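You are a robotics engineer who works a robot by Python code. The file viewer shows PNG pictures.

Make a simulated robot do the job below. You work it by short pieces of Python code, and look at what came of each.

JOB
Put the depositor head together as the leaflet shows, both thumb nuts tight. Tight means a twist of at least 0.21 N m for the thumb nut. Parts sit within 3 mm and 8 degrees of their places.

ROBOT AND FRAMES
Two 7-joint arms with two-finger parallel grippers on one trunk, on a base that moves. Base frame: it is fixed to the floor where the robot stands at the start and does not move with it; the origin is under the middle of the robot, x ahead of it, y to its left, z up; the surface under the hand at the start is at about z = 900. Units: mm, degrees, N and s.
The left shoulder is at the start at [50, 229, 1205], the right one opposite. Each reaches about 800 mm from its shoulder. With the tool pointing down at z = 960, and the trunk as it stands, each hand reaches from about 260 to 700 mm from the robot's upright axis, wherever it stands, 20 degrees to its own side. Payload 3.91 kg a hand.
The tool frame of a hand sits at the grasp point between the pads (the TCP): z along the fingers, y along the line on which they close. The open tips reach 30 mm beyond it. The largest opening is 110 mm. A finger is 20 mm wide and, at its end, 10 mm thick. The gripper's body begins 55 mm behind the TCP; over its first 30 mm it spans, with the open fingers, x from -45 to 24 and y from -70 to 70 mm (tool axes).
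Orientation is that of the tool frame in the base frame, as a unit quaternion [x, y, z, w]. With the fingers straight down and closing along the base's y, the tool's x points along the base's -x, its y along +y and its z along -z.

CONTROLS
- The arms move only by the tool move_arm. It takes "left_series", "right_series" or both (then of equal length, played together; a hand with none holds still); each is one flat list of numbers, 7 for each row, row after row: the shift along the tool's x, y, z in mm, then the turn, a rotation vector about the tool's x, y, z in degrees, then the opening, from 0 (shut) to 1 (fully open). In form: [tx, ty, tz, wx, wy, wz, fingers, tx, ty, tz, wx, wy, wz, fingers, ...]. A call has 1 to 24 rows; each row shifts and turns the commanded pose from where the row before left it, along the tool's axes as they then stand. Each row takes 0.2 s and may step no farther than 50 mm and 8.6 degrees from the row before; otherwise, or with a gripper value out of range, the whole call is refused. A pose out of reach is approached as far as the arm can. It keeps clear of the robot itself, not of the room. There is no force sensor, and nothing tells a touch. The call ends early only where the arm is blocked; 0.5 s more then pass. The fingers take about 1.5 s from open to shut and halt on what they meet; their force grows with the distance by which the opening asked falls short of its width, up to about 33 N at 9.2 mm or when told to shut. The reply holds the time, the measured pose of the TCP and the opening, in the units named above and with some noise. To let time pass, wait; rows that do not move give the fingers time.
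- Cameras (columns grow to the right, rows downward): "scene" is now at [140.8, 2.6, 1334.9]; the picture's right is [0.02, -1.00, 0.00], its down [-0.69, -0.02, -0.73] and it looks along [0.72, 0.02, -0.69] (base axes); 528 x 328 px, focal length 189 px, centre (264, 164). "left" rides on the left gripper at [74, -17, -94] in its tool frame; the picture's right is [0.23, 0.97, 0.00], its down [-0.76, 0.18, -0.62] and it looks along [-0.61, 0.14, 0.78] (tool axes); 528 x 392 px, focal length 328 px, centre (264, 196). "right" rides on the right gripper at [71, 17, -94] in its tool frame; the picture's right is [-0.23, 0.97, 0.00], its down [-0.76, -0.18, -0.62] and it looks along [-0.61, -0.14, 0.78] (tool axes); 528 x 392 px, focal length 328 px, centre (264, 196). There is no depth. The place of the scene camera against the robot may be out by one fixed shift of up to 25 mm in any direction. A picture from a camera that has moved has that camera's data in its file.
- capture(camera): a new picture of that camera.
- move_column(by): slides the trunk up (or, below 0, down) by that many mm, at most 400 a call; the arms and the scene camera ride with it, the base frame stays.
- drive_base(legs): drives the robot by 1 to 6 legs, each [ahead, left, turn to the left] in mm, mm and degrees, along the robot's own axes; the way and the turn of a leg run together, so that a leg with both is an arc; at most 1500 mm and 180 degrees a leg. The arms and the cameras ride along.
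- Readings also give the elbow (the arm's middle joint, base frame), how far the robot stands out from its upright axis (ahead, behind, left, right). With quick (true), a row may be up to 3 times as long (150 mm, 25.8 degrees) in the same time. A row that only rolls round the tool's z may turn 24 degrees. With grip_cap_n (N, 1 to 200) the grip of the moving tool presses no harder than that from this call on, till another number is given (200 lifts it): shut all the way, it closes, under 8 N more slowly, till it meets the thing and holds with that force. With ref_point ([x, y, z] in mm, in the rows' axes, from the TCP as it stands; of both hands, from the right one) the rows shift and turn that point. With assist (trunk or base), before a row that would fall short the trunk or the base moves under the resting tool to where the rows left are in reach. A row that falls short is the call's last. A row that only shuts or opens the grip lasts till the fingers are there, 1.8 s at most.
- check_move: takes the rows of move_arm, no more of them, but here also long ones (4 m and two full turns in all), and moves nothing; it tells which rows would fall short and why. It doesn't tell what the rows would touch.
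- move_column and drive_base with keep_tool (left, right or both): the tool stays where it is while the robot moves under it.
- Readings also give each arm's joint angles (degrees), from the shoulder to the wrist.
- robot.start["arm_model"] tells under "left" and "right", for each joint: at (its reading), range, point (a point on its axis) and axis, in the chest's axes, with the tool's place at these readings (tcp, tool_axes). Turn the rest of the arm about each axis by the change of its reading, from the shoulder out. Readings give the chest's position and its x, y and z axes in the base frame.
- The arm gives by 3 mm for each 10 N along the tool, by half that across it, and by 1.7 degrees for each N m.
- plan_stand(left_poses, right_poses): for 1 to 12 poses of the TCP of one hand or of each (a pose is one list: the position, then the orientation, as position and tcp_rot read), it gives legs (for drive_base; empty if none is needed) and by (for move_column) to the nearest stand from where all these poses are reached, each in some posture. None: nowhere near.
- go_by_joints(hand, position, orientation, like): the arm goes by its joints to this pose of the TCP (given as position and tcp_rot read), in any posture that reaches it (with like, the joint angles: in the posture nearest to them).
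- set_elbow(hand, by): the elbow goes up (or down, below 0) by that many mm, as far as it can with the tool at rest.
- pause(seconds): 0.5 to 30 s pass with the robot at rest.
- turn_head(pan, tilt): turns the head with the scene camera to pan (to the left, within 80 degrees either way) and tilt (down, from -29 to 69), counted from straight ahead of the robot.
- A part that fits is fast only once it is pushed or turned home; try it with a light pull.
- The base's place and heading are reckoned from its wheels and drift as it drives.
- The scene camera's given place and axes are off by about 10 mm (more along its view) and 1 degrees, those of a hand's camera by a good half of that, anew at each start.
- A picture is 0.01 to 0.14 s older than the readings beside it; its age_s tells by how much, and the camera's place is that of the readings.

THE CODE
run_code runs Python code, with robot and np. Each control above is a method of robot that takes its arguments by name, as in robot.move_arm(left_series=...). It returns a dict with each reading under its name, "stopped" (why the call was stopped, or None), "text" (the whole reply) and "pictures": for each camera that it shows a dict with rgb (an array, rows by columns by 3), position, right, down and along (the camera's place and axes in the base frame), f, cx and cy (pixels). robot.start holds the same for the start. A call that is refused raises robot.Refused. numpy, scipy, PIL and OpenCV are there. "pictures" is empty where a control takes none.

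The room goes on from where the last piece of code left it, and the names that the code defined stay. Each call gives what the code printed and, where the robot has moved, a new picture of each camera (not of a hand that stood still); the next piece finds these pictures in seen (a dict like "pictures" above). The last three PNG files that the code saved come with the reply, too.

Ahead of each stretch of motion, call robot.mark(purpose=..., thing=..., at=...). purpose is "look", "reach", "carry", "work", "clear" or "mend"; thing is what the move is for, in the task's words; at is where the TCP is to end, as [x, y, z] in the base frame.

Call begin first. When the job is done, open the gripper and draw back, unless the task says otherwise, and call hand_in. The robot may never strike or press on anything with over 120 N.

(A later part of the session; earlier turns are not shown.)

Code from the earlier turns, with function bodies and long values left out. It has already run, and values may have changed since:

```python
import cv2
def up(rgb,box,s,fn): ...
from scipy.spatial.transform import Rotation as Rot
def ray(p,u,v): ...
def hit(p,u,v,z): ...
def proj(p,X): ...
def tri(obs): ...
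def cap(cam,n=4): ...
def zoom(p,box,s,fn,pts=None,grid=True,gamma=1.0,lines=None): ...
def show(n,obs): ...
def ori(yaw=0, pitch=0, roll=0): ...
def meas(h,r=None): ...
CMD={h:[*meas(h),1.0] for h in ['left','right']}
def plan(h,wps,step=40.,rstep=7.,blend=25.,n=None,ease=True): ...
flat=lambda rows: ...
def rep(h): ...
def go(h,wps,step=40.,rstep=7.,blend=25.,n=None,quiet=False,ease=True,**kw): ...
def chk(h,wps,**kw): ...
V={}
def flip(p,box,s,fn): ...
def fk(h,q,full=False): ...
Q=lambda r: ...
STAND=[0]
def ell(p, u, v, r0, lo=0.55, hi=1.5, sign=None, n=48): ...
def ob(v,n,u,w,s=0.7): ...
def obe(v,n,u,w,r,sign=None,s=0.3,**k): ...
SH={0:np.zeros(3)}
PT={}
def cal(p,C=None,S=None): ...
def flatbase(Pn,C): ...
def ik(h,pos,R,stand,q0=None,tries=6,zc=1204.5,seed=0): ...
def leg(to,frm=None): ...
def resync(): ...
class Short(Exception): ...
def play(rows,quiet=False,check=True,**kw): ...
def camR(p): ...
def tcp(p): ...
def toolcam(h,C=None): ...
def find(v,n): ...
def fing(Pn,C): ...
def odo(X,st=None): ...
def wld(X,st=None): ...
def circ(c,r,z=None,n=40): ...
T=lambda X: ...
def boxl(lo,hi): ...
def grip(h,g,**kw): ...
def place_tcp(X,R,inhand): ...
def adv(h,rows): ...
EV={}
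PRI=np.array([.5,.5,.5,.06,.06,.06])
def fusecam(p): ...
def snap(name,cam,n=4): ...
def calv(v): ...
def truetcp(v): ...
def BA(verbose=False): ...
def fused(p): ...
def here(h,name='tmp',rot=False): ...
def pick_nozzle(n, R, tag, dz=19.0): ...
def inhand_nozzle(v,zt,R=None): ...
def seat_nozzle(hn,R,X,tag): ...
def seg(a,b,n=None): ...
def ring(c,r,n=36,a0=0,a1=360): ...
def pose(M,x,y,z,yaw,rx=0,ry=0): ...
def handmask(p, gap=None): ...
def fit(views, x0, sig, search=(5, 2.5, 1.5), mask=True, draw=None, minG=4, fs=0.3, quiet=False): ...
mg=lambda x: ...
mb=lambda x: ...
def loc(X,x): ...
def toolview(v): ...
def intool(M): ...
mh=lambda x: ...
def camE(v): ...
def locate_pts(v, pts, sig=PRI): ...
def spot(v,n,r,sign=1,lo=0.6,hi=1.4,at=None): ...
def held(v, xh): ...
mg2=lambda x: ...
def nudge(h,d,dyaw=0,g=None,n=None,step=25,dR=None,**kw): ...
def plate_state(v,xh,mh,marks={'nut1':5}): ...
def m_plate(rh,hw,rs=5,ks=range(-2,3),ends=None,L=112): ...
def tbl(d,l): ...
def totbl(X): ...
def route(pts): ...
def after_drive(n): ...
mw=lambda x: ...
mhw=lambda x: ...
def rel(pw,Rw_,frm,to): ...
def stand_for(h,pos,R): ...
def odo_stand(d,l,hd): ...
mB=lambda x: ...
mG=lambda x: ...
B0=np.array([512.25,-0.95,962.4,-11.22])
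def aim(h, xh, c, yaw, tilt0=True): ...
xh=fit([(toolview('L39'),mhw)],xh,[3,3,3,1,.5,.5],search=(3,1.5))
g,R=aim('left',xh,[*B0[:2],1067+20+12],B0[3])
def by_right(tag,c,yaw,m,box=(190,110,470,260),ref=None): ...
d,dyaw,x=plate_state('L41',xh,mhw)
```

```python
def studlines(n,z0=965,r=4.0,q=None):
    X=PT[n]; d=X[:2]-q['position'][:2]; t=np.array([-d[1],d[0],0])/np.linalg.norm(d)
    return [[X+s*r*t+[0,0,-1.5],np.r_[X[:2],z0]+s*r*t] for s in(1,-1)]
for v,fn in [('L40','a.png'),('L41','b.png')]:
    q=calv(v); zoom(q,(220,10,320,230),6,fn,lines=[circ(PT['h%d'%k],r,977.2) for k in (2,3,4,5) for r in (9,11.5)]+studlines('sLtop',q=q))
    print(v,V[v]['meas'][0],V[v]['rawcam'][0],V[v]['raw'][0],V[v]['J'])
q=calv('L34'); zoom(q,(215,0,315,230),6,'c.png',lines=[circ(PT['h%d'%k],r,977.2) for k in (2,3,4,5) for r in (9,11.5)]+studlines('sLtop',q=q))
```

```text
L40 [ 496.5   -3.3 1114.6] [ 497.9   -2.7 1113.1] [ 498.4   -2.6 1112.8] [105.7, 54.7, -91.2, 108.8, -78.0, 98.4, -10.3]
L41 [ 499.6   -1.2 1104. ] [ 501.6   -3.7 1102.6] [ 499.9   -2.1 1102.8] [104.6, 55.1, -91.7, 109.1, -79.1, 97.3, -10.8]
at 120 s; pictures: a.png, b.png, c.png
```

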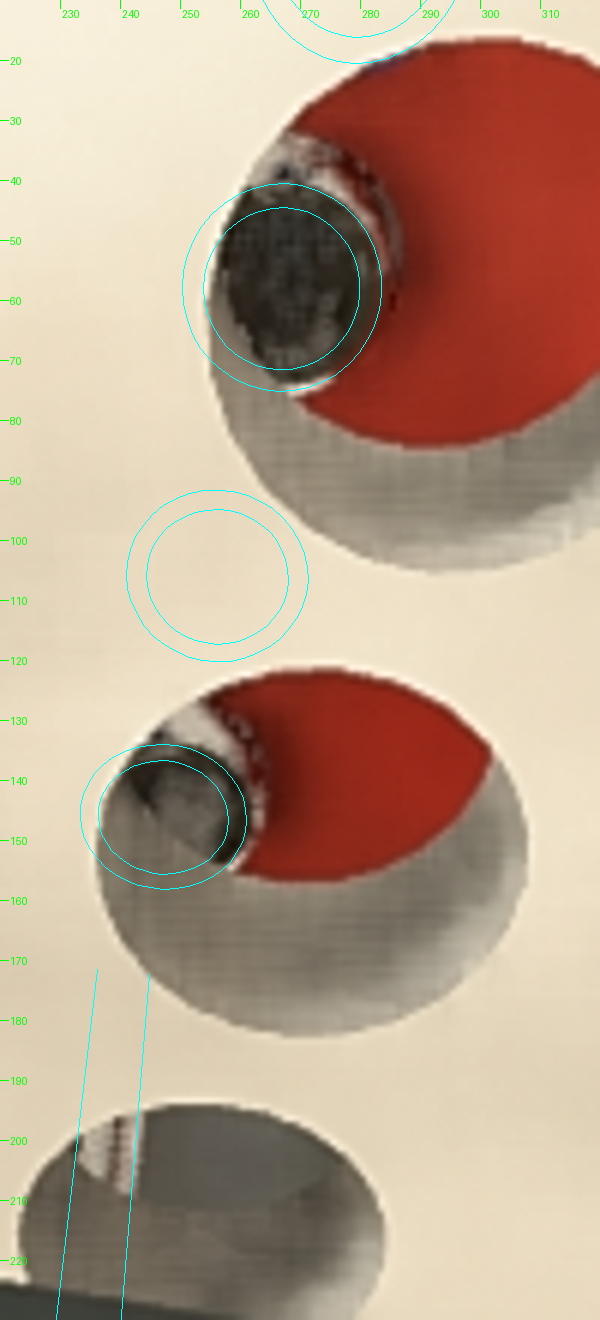

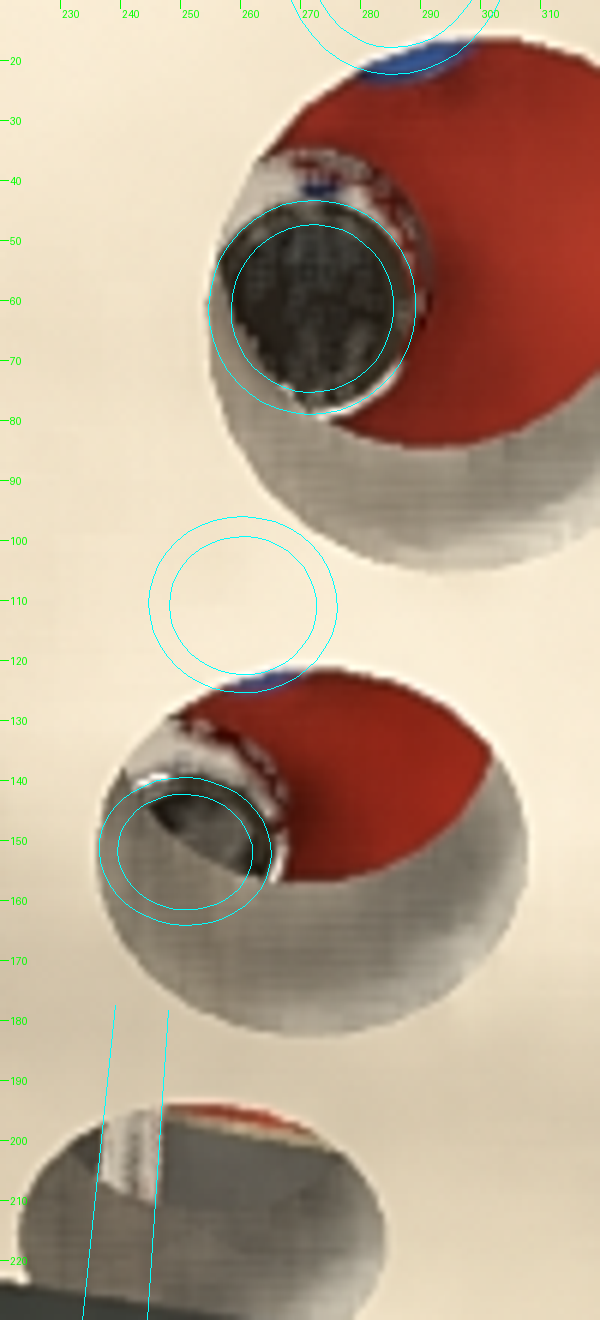

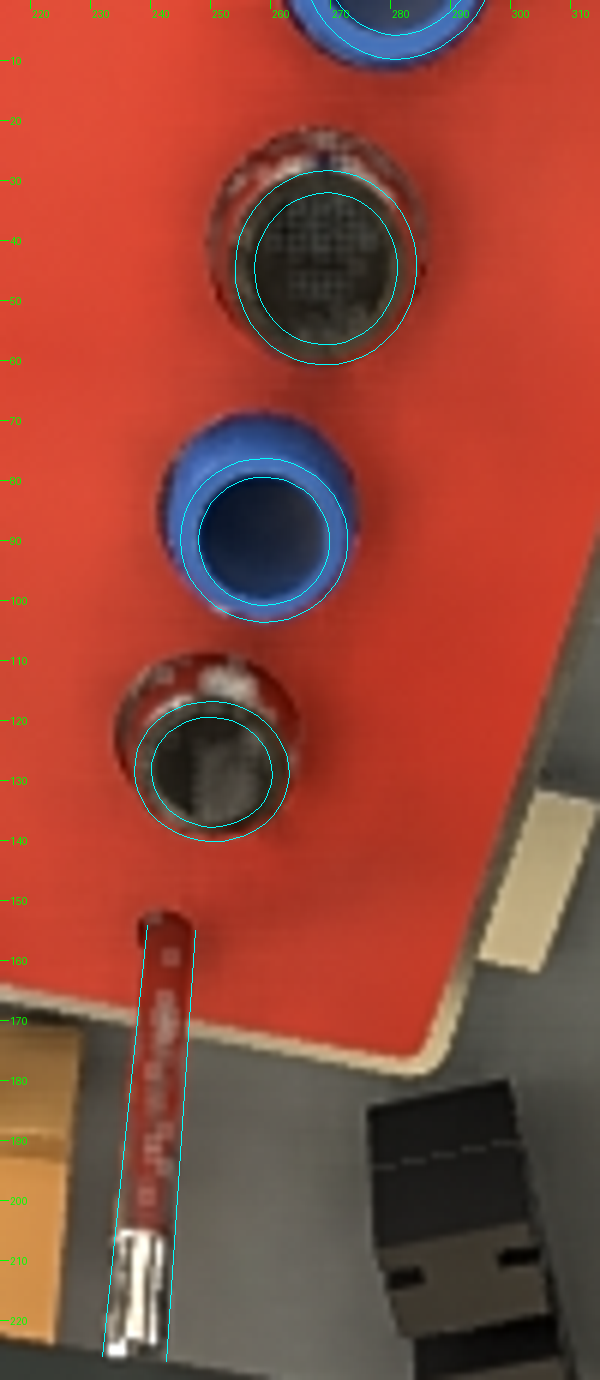

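```python
nudge('left',[-1.3,-0.6,-1.0],0.15,n=2)
L42=snap('L42','left'); d,dyaw,x=plate_state('L42',xh,mhw)
q=calv('L42'); zoom(q,(220,10,320,230),6,'a.png',lines=[circ(PT['h%d'%k],r,977.2) for k in (2,3,4,5) for r in (9,11.5)]+studlines('sLtop',q=q))
```

```text
L42 nut1 pred [91.8 49.9] got [91.22, 51.44] [6.1 4.2] 0.08
view error L42 [ 0.35 -0.71 -0.12  0.05  0.02  0.04] res [ 0.11 -0.21]
in hand [  0.51   0.09 -13.51 -89.75  -0.46   0.19] 
offset [  0.02   0.92 126.19] yaw err 0.38 tilt [-0.04 -0.15]
at 121 s; pictures: scene, a.png
```

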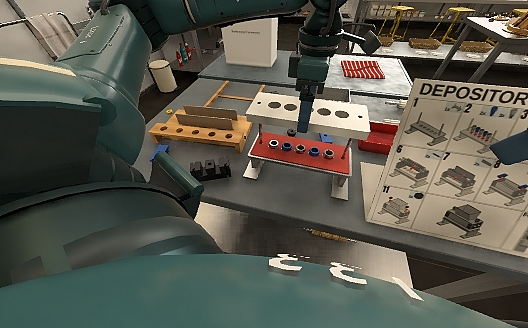

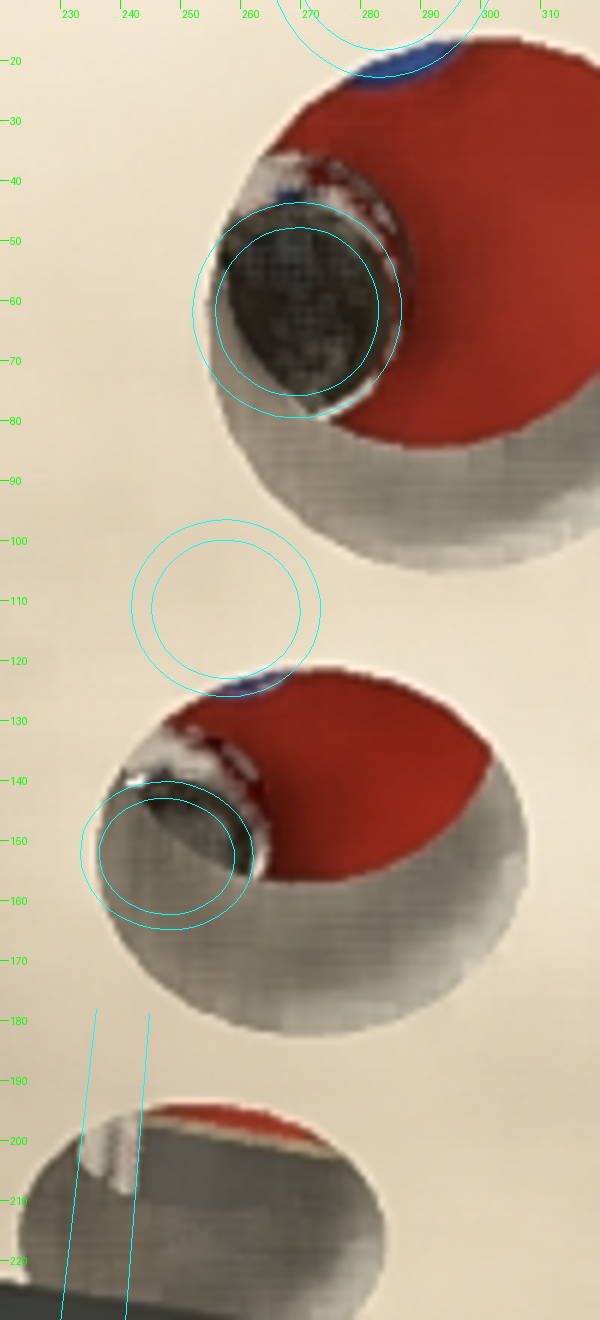

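```python
nudge('left',[0,-0.6,-9],-0.1,n=4)
L43=snap('L43','left'); d,dyaw,x=plate_state('L43',xh,mhw)
```

```text
L43 nut1 pred [86.8 53.2] got [87.27, 54.6] [6.2 4.3] 0.06
view error L43 [-0.08 -0.55 -0.27  0.04 -0.01  0.02] res [-0.02 -0.16]
in hand [  0.52   0.09 -13.5  -89.76  -0.47   0.22] 
offset [  0.3    0.79 116.88] yaw err 0.44 tilt [-0.07 -0.12]
at 122 s; pictures: scene, left
```

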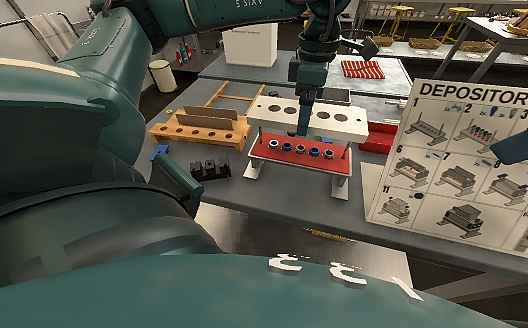

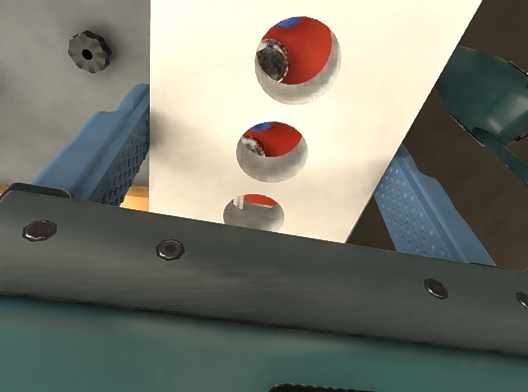

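```python
p,R,_=CMD['left']; R2=Rot.from_euler('z',-0.25,degrees=True)*R
go('left',[(p+[-0.2,-0.5,-25],R2),(p+[-0.2,-0.5,-93.5],R2)],step=16,quiet=True)
L44=snap('L44','left'); d,dyaw,x=plate_state('L44',xh,mhw,{'nut1':7}) if proj(cal('L44'),PT['nut1'])[0]>10 else (held('L44',xh)[0]-B0[:3],0,0)
print(d)
snap('R25','right'); zoom(cal('R25'),(210,80,440,220),6,'a.png')
```

```text
L44 nut1 pred [ 22.2 106.5] got [22.47, 106.05] [8.7 5.3] 0.08
view error L44 [-0.1   0.21 -0.02 -0.01 -0.01 -0.01] res [-0.02  0.04]
in hand [  0.55   0.1  -13.53 -89.78  -0.48   0.09] 
offset [-0.31 -0.47 24.02] yaw err -0.16 tilt [-0.19 -0.  ]
[-0.3 -0.5 24. ]
at 125 s; pictures: scene, left, a.png
```

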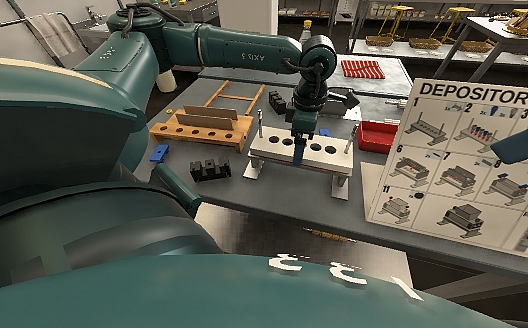

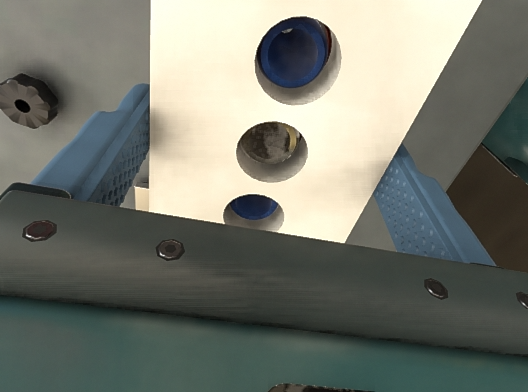

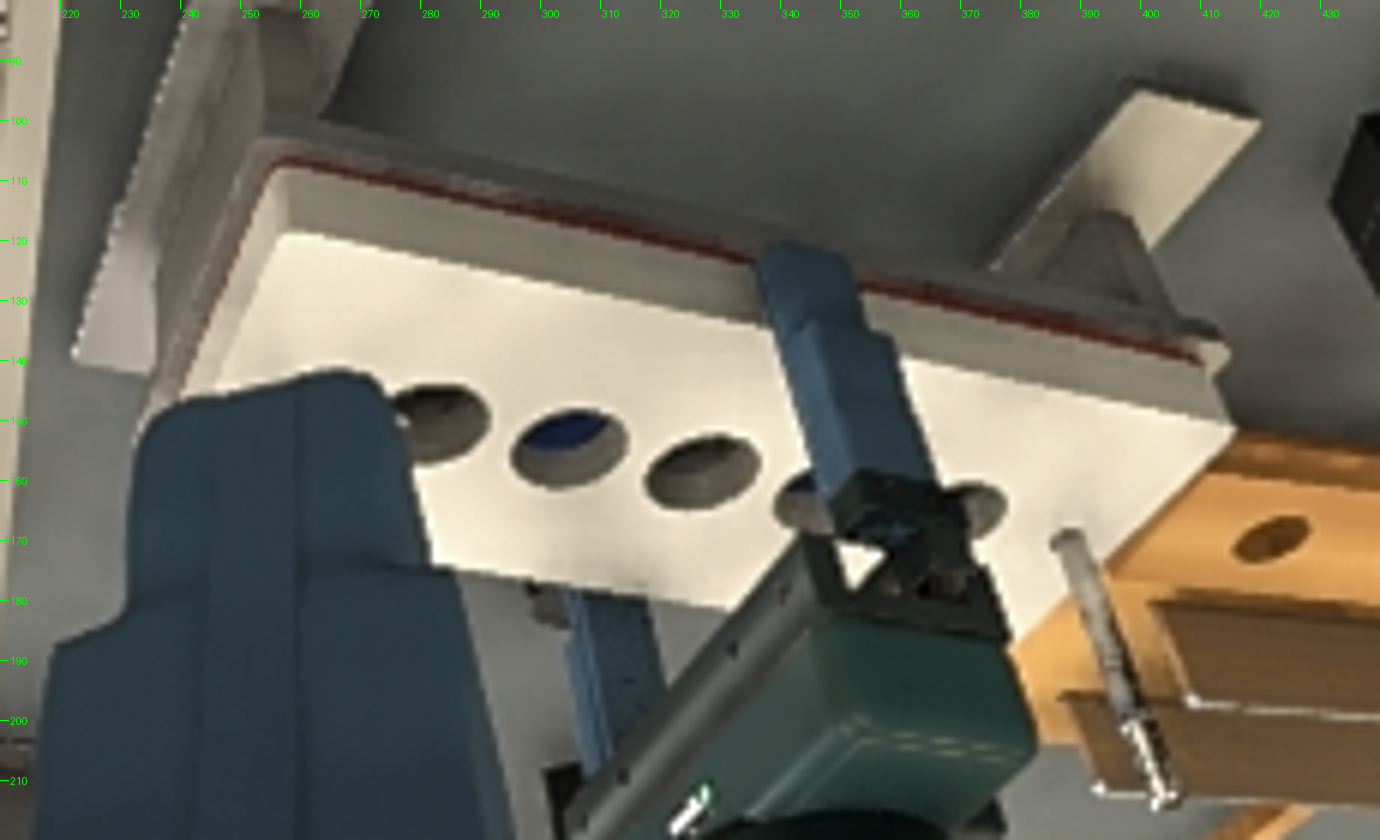

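```python
nudge('left',[0,0,-1.3],n=1)
robot.mark(purpose="clear", thing="white plate", at=(CMD['left'][0]+[0,0,110]).tolist())
grip('left',1.0)
L45=snap('L45','left'); locate_pts('L45',{'nut1':spot('L45','nut1',7)})
x=fit([(calv('L45'),lambda x:pose(m_plate(14.2,48.06,4.5),*x))],[*B0[:2],985.3,B0[3],0,0],[2,2,3,1,1,1],search=(4,2,1.5)); print(x[:4]-B0)
zoom(V['L9'],(385,35,515,225),6,'a.png',gamma=0.45)
zoom(V['L0'],(300,60,410,120),10,'b.png',gamma=0.5)
zoom(V['S7'],(250,80,300,115),16,'c.png',gamma=0.5)
```

```text
gap 109.5 t 126.4
L45 nut1 pred [ 18.2 107.1] got [19.67, 107.38] [8.8 5.3] 0.09
view error L45 [-0.4  -0.06 -0.31  0.01 -0.03 -0.  ] res [-0.08 -0.01]
fit [511.33  -1.25 986.25 -11.19  -0.09   0.02] +- [0.03 0.04 0.06 0.05 0.1  0.12] [(144, 0.19)]
[-0.9 -0.3 23.8  0. ]
at 126 s; pictures: scene, left, a.png, b.png, c.png
```

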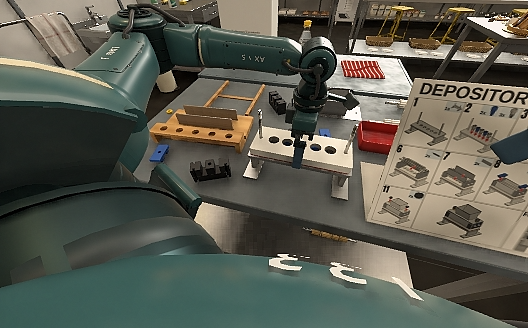

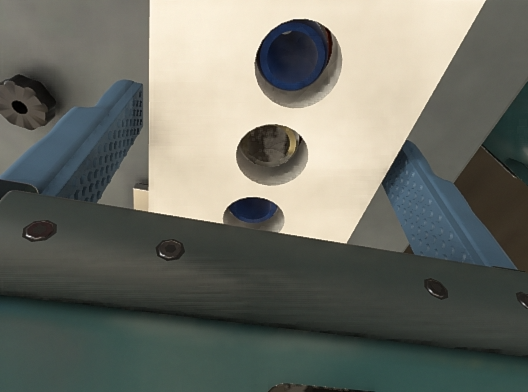

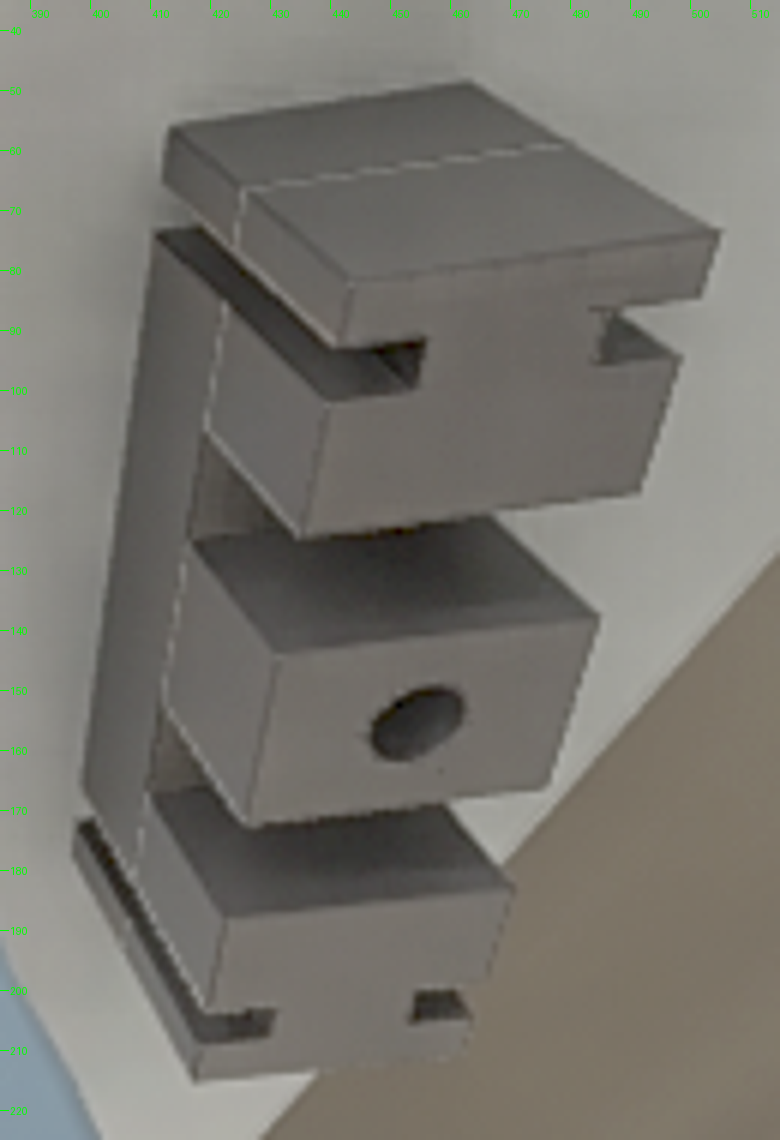

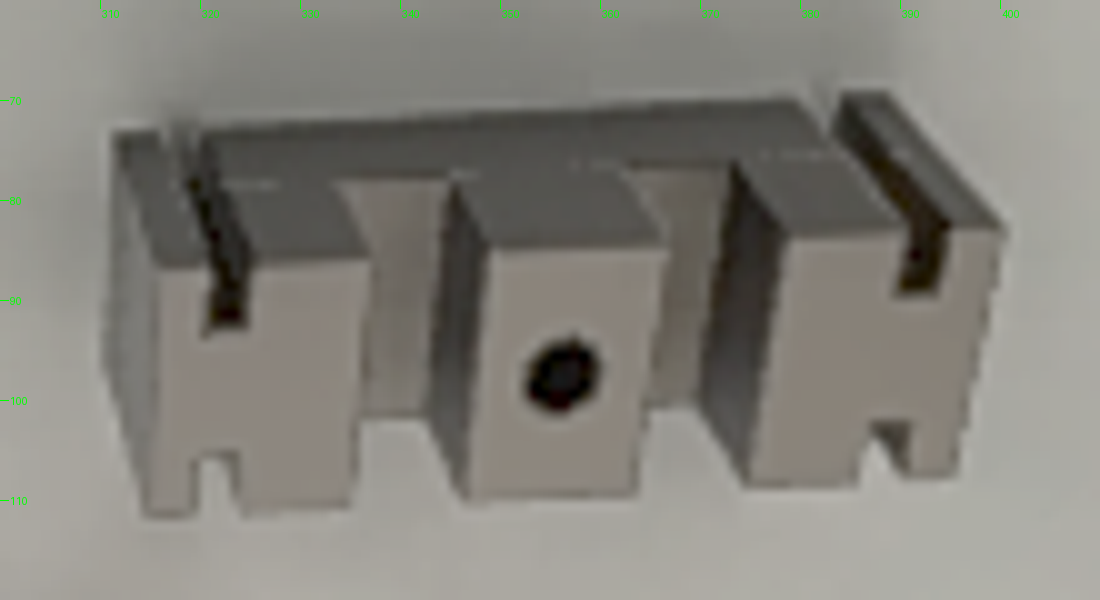

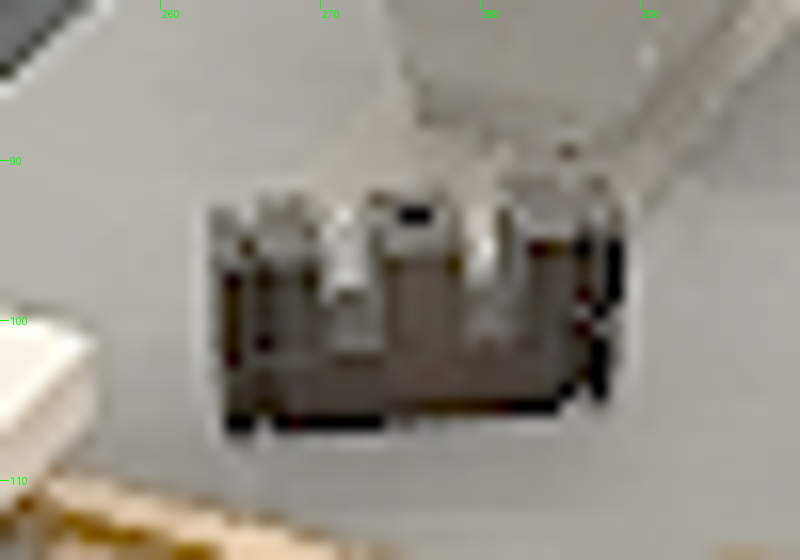

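```python
q=calv('L9'); H=lambda u,v:hit(q,u,v,945)
A_,B_=H(444,81.7),H(417.3,215); yaw=np.degrees(np.arctan2(*(B_-A_)[1::-1])); print(yaw)
x=np.r_[PT['eb1'],yaw]
for u,v in [(444,81.7),(505,73.3),(441.3,93),(456,91),(454,99.5),(440,102),(435.5,124.5),(431.5,144),(484.8,137.5),(426.5,172.5),(422.5,188),(419,203.5),(418,208.5),(417.3,215)]: print(loc(H(u,v),x))
def m_eb(T=14.,L=48.,a=10.,b=24.,c=37.,d=42.,e=7.5,rh=4.6,z=0):
    M=[ring([0,0,z],rh,20)]
    for s in(1,-1):
        M+=[seg([s*a,-T+1,z],[s*a,T-1,z],10),seg([s*b,-T+1,z],[s*b,T-1,z],10),seg([s*L,-T+1,z],[s*L,T-1,z],10),seg([-a+1,s*T,z],[a-1,s*T,z],8)]
        for t in(1,-1):
            M+=[seg([s*(b+1),t*T,z],[s*(c-1),t*T,z],5),seg([s*(d+1),t*T,z],[s*(L-1),t*T,z],2),seg([s*c,t*(T-1),z],[s*c,t*(T-e+1),z],3),seg([s*d,t*(T-1),z],[s*d,t*(T-e+1),z],3),seg([s*(c+1),t*(T-e),z],[s*(d-1),t*(T-e),z],2)]
    return np.concatenate(M)
def bright(q,g=0.5):
    q=dict(q); q['rgb']=(255*(q['rgb']/255.)**g).astype(np.uint8); return q
me=lambda x:pose(m_eb(*x[4:]),*x[:4])
xe=fit([(bright(calv(v)),me) for v in ['L9','L0','L1','L2']],[*x,14,48,10,24,37,42,7.5,4.6],[2,2,2,3,2,2,2,2,2,2,2,1],search=(3,2,1.5),minG=2.5,draw={0:((385,35,515,225),5,'a.png'),1:((300,60,410,120),10,'b.png')})
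print(tri([(calv('L9'),418.8,106.5),(calv('L0'),333,77.7)]))
```

```text
106.02926336469113
[-49.9 -15.8  -0.2]
[-49.9  15.7  -0.2]
[-43.5 -16.1  -0.2]
[-43.5  -8.2  -0.2]
[-38.6  -8.2  -0.2]
[-38.2 -15.8  -0.2]
[-24.  -15.8  -0.2]
[-10.7 -15.9  -0.2]
[-10.6  15.6  -0.2]
[ 11.2 -15.4  -0.2]
[ 24.2 -16.   -0.2]
[ 38.2 -16.3  -0.2]
[ 43.  -16.3  -0.2]
[ 49.5 -15.8  -0.2]
fit [465.   235.09 945.43 106.19  15.78  50.16  10.7   24.19  38.46  43.44   7.67   4.47] +- [0.04 0.04 0.07 0.07 0.04 0.07 0.06 0.07 0.1  0.08 0.12 0.06] [(148, 0.22), (150, 0.2), (152, 0.18), (99, 0.12)]
(array([467.9, 223.1, 883.3]), [[3.2, -8.4], [4.2, 1.9]])
at 126 s; pictures: a.png, b.png
```

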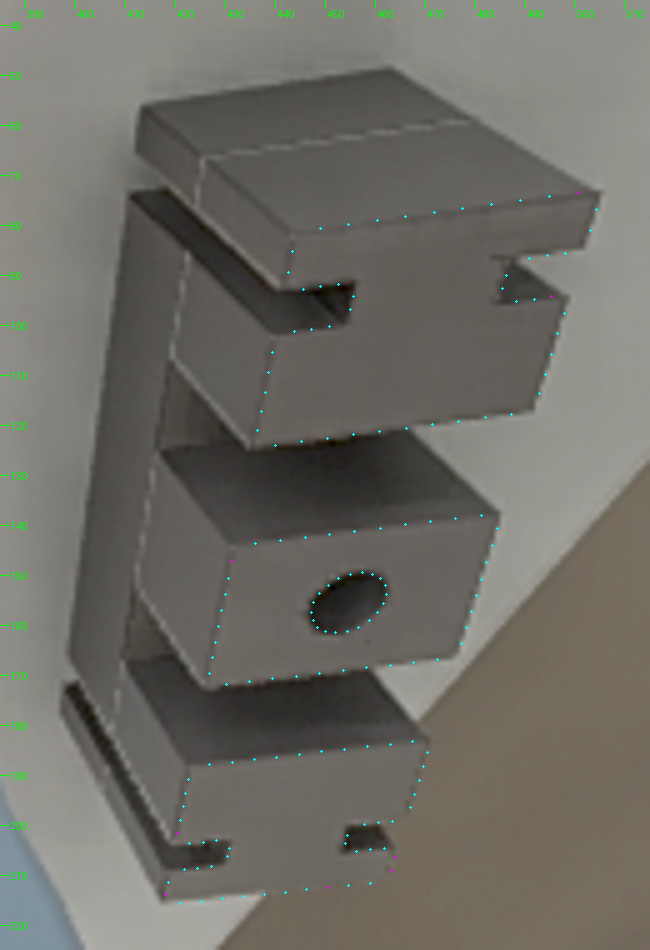

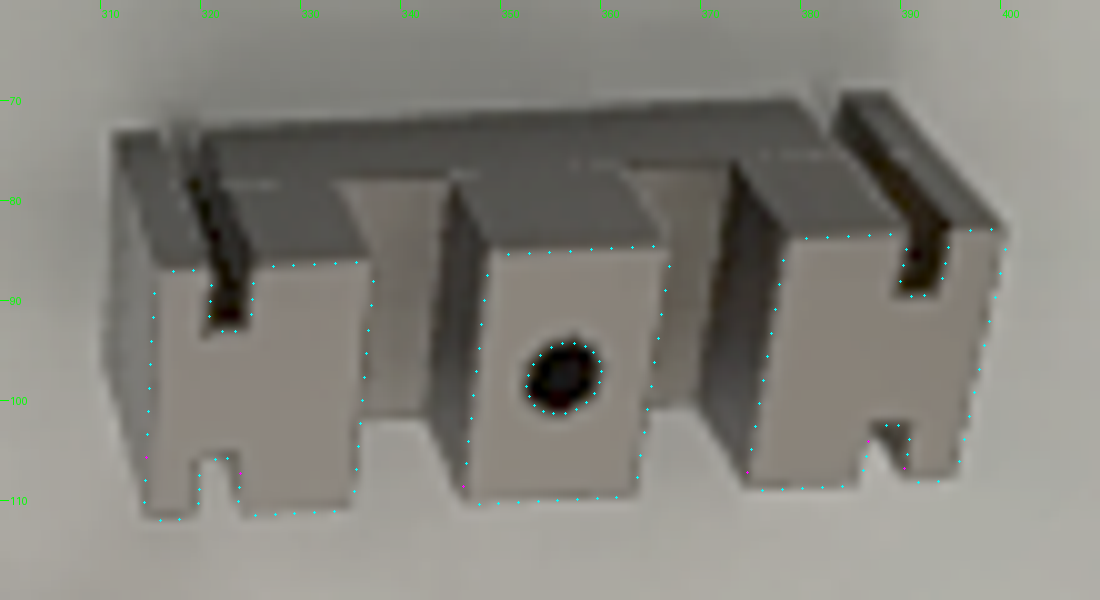

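```python
EBP=xe[4:].copy(); MEB=m_eb(*EBP); dy=SH[3][2]
Re=ori(xe[3]-dy); g=odo(xe[:3])+[0,0,5]
robot.mark(purpose="reach", thing="end block", at=g.tolist())
here('left'); p=CMD['left'][0]
wp=[(p+[0,0,115],None,1.0),([465,140,1115],ori(95),0.7),(g+[0,0,85],Re,0.5),(g+[0,0,45],Re,0.5)]
chk('left',wp+[(g,Re)],blend=35)
go('left',wp,blend=35)
L46=here('left','L46',rot=True); R26=snap('R26','right')
x=fit([(bright(cal('L46')),lambda x:pose(MEB,*x))],xe[:4],[3,3,1,1],search=(5,2.5,1.5),minG=2.5,draw={0:((150,0,400,240),4,'a.png')}); print(x-xe[:4])
zoom(cal('R26'),(210,80,440,220),6,'b.png')
```

```text
every row is in reach
left at [457.5 235.7 995.5] err [1.8 1.  0.1] rot err [-0.1  0.1 -0.2] gap 54.7 J [98.0, 107.9, -100.3, 136.1, -93.7, 89.7, -9.2] elb [315.7, 501.5, 1189.7] t 129.4
fit [464.74 236.07 945.49 106.07] +- [0.06 0.07 0.17 0.08] [(142, 0.25)]
[-0.3  1.   0.1 -0.1]
at 129 s; pictures: scene, left, a.png, b.png
```

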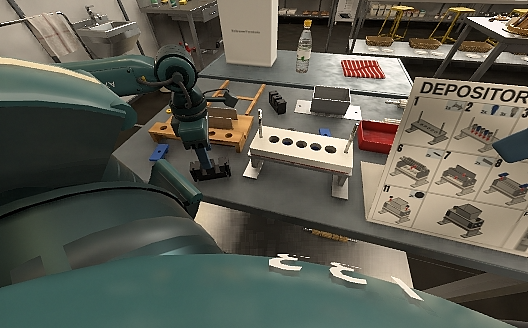

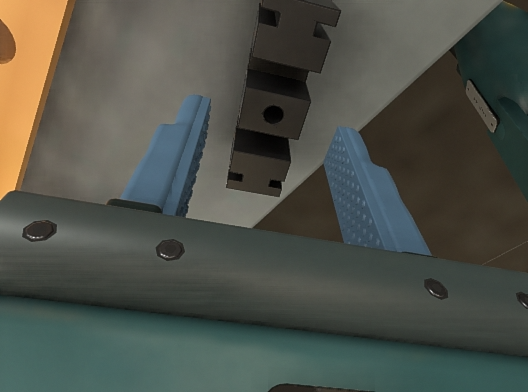

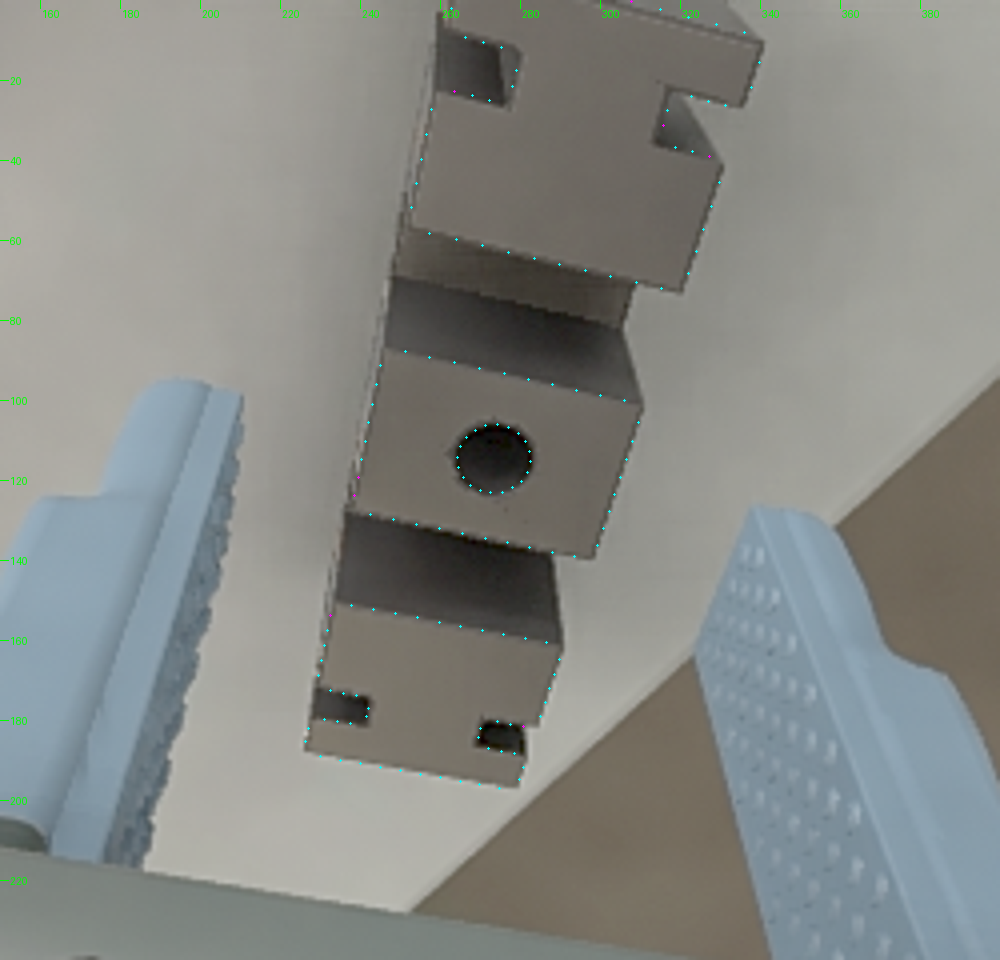

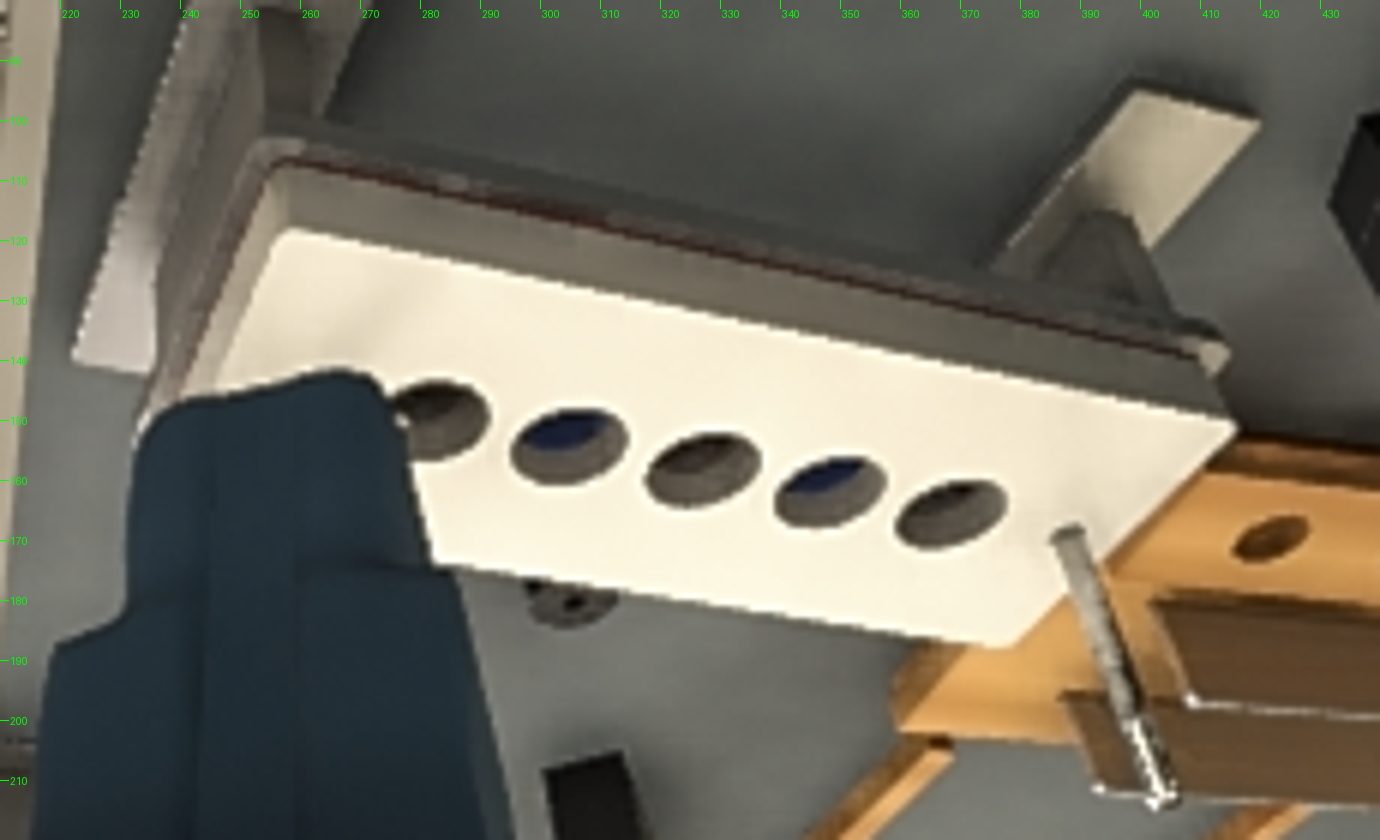

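```python
Re=ori(x[3]-dy); g=odo(x[:3])+[0,0,5]
go('left',[(g,Re)],step=22,quiet=True)
grip('left',0.0)
L47=snap('L47','left')
mhe=lambda x:intool(pose(MEB,*x[:6]))
xh=fit([(bright(toolview('L47')),mhe)],[0,0,-5,0,0,0],[3,3,3,1,.5,.5],search=(6,3,1.5),minG=2.5,draw={0:((150,0,400,240),4,'a.png')})
SL=B0[:3]+Rot.from_euler('z',B0[3],degrees=True).apply([0,107.7,0]); SR=B0[:3]-Rot.from_euler('z',B0[3],degrees=True).apply([0,107.7,0]); print(SL,SR,PT['sLtop'],PT['sRtop'])
g,R=aim('left',xh,[*SL[:2],1067+45.4+13],B0[3]+180)
robot.mark(purpose="carry", thing="end block", at=[g[0],g[1],1036])
here('left'); p=CMD['left'][0]
wp=[(p+[0,0,60],None),([490,180,1110],ori(135)),(g+[0,0,22],R),(g,R)]
chk('left',wp,blend=30)
```

```text
gap 32.3 t 131.3
fit [ 0.44  0.34 -5.45  0.25  0.27  0.09] +- [0.07 0.08 0.16 0.11 0.36 0.21] [(86, 0.29)]
[533.2 104.7 962.4] [ 491.3 -106.6  962.4] [ 533.1  104.2 1067.4] [ 491.1 -106.4 1067.5]
every row is in reach
at 131 s; pictures: scene, left, a.png
```

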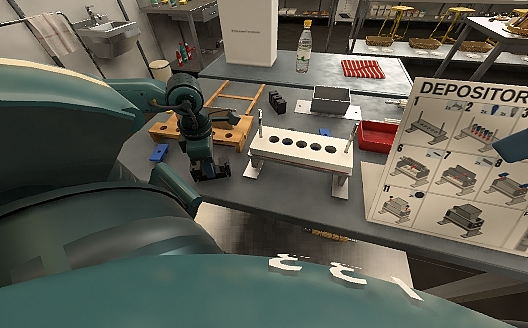

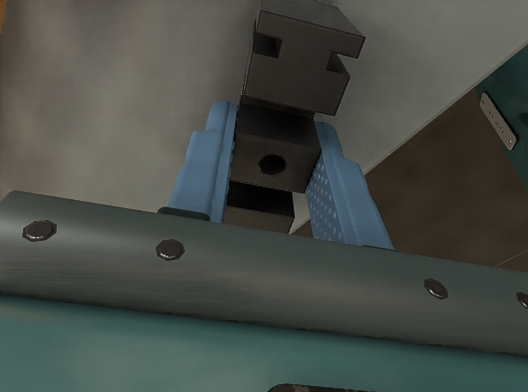

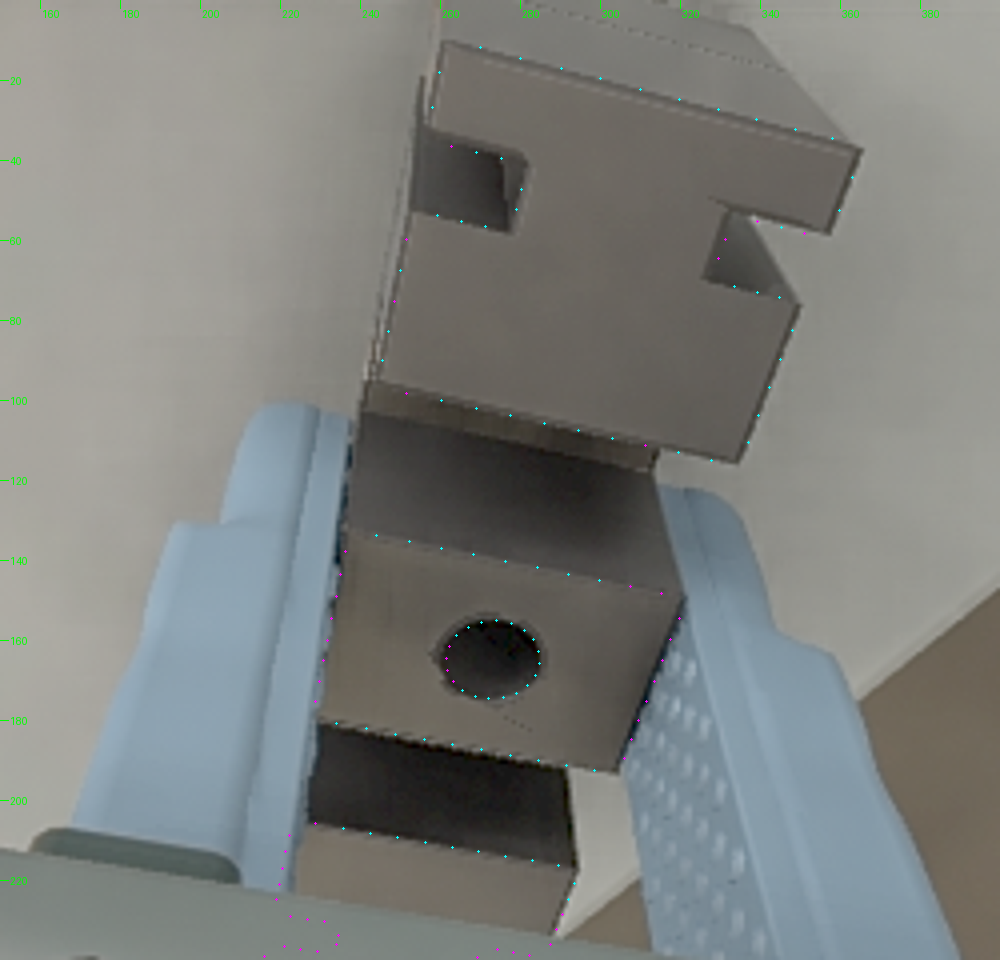

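```python
xh=np.array([0.44,0.15,-5.45,0.05,0,0]); g,R=aim('left',xh,[*SL[:2],1067+45.4+13],B0[3]+180)
wp=[(p+[0,0,90],None),([490,180,1140],ori(140)),(g+[0,0,22],R),(g,R)]
go('left',wp,blend=30,step=35)
L48=snap('L48','left')
W0=np.array([511.9,-1.1,985.8,-11.2]); MW=m_plate(14.2,48.06,4.5,ends=124)
def occl(v,M,parts):
    # drop model points that the held part hides; parts: corner points in the tool frame
    q=toolcam(V[v]['cam']); m=np.zeros((392,528),np.uint8)
    for B in parts: cv2.fillConvexPoly(m,cv2.convexHull(proj(q,B).astype(np.int32)),1)
    m=cv2.dilate(m,np.ones((9,9),np.uint8)); uv=proj(cal(v),M[:,0]); u=np.clip(uv[:,0].astype(int),0,527); w=np.clip(uv[:,1].astype(int),0,391)
    return M[m[w,u]==0]
def boxpts(hx,hy,z0,z1): return np.array([[x,y,z] for x in(-hx,hx) for y in(-hy,hy) for z in(z0,z1)],float)
def loc_edges(v,M,parts=(),box=(0,0,528,260),fn='a.png',s=3,search=(4,2,1.5),sig=PRI*[1.5,1.5,1.5,1,1,1],**k):
    M=occl(v,M,parts) if len(parts) else M
    EV[v]=fit([(camE(v),lambda x:M)],np.zeros(6),sig,search=search,draw={0:(box,s,fn)},**k)
def eb_state(v,xh,tgt,yaw):
    loc_edges(v,pose(MW,*W0),[intool(pose(boxpts(50.5,16.3,0,-45.5),*xh))])
    c,Rp=held(v,xh); e=Rp.as_euler('ZYX',degrees=True); b=c+Rp.apply([0,0,-45.4])
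    with np.printoptions(precision=2): print('underside off',b[:2]-tgt[:2],'z',round(b[2],1),'yaw err',round((e[0]-yaw+180)%360-180,2),'tilt',e[1:])
    return b[:2]-tgt[:2],b[2],(e[0]-yaw+180)%360-180
x=fit([(bright(toolview('L48')),mhe)],xh,[1,1,1,.5,.5,.5],search=(3,1.5),minG=2.5)
d,z,dyaw=eb_state('L48',xh,SL,B0[3]+180)
```

```text
left at [ 521.6  102.  1130.7] err [-0.3 -1.1 -0.2] rot err [0.1 0.1 0.4] gap 32.3 J [107.4, 72.8, -87.6, 113.6, -77.4, 105.3, 68.2] elb [453.8, 384.1, 1240.2] t 134.7
fit [ 1.    0.71 -6.74  0.21  0.42 -0.15] +- [0.07 0.06 0.16 0.1  0.37 0.21] [(80, 0.35)]
fit [-1.12 -0.94 -1.39  0.02  0.02 -0.01] +- [0.23 0.29 0.31 0.05 0.05 0.04] [(184, 0.1)]
underside off [1.06 0.11] z 1080.2 yaw err 0.41 tilt [-0.1  -0.11]
at 135 s; pictures: scene, left, a.png
```

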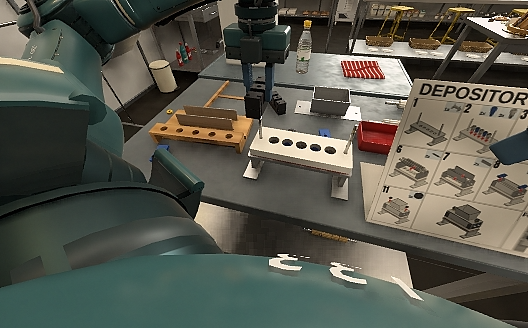

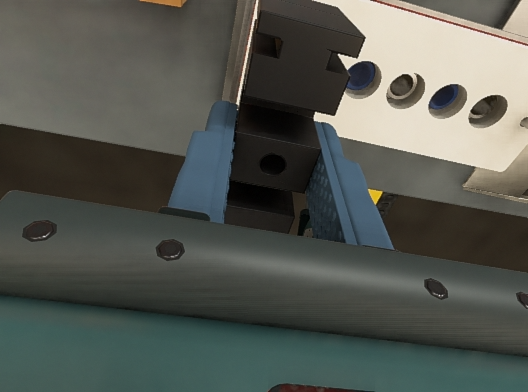

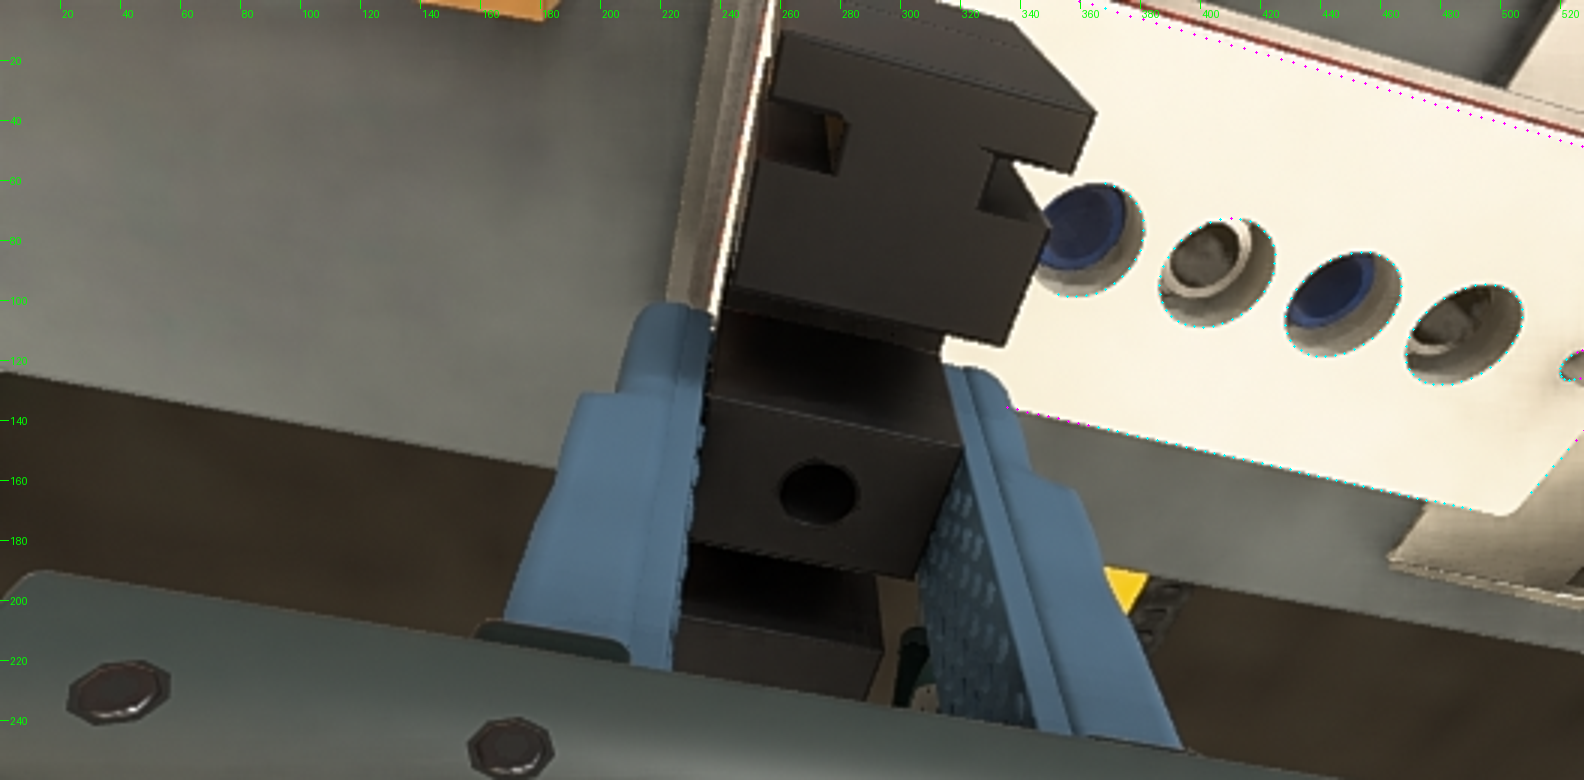

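```python
nudge('left',[-0.7,0,-10.3],-0.2,n=3)
L49=snap('L49','left'); d,z,dyaw=eb_state('L49',xh,SL,B0[3]+180)
snap('R27','right'); 
c,Rp=held('L49',xh); B=boxl([-50,-16,-45.4],[50,16,0])
zoom(cal('R27'),(360,150,470,260),9,'b.png',gamma=0.6,lines=[c+Rp.apply(l) for l in B],pts=[PT['sLtop']])
```

```text
fit [-0.55 -0.79 -0.56  0.02  0.03 -0.01] +- [0.24 0.28 0.26 0.05 0.05 0.04] [(182, 0.11)]
underside off [0.93 0.66] z 1070.1 yaw err 0.26 tilt [-0.18 -0.08]
at 136 s; pictures: scene, left, a.png, b.png
```

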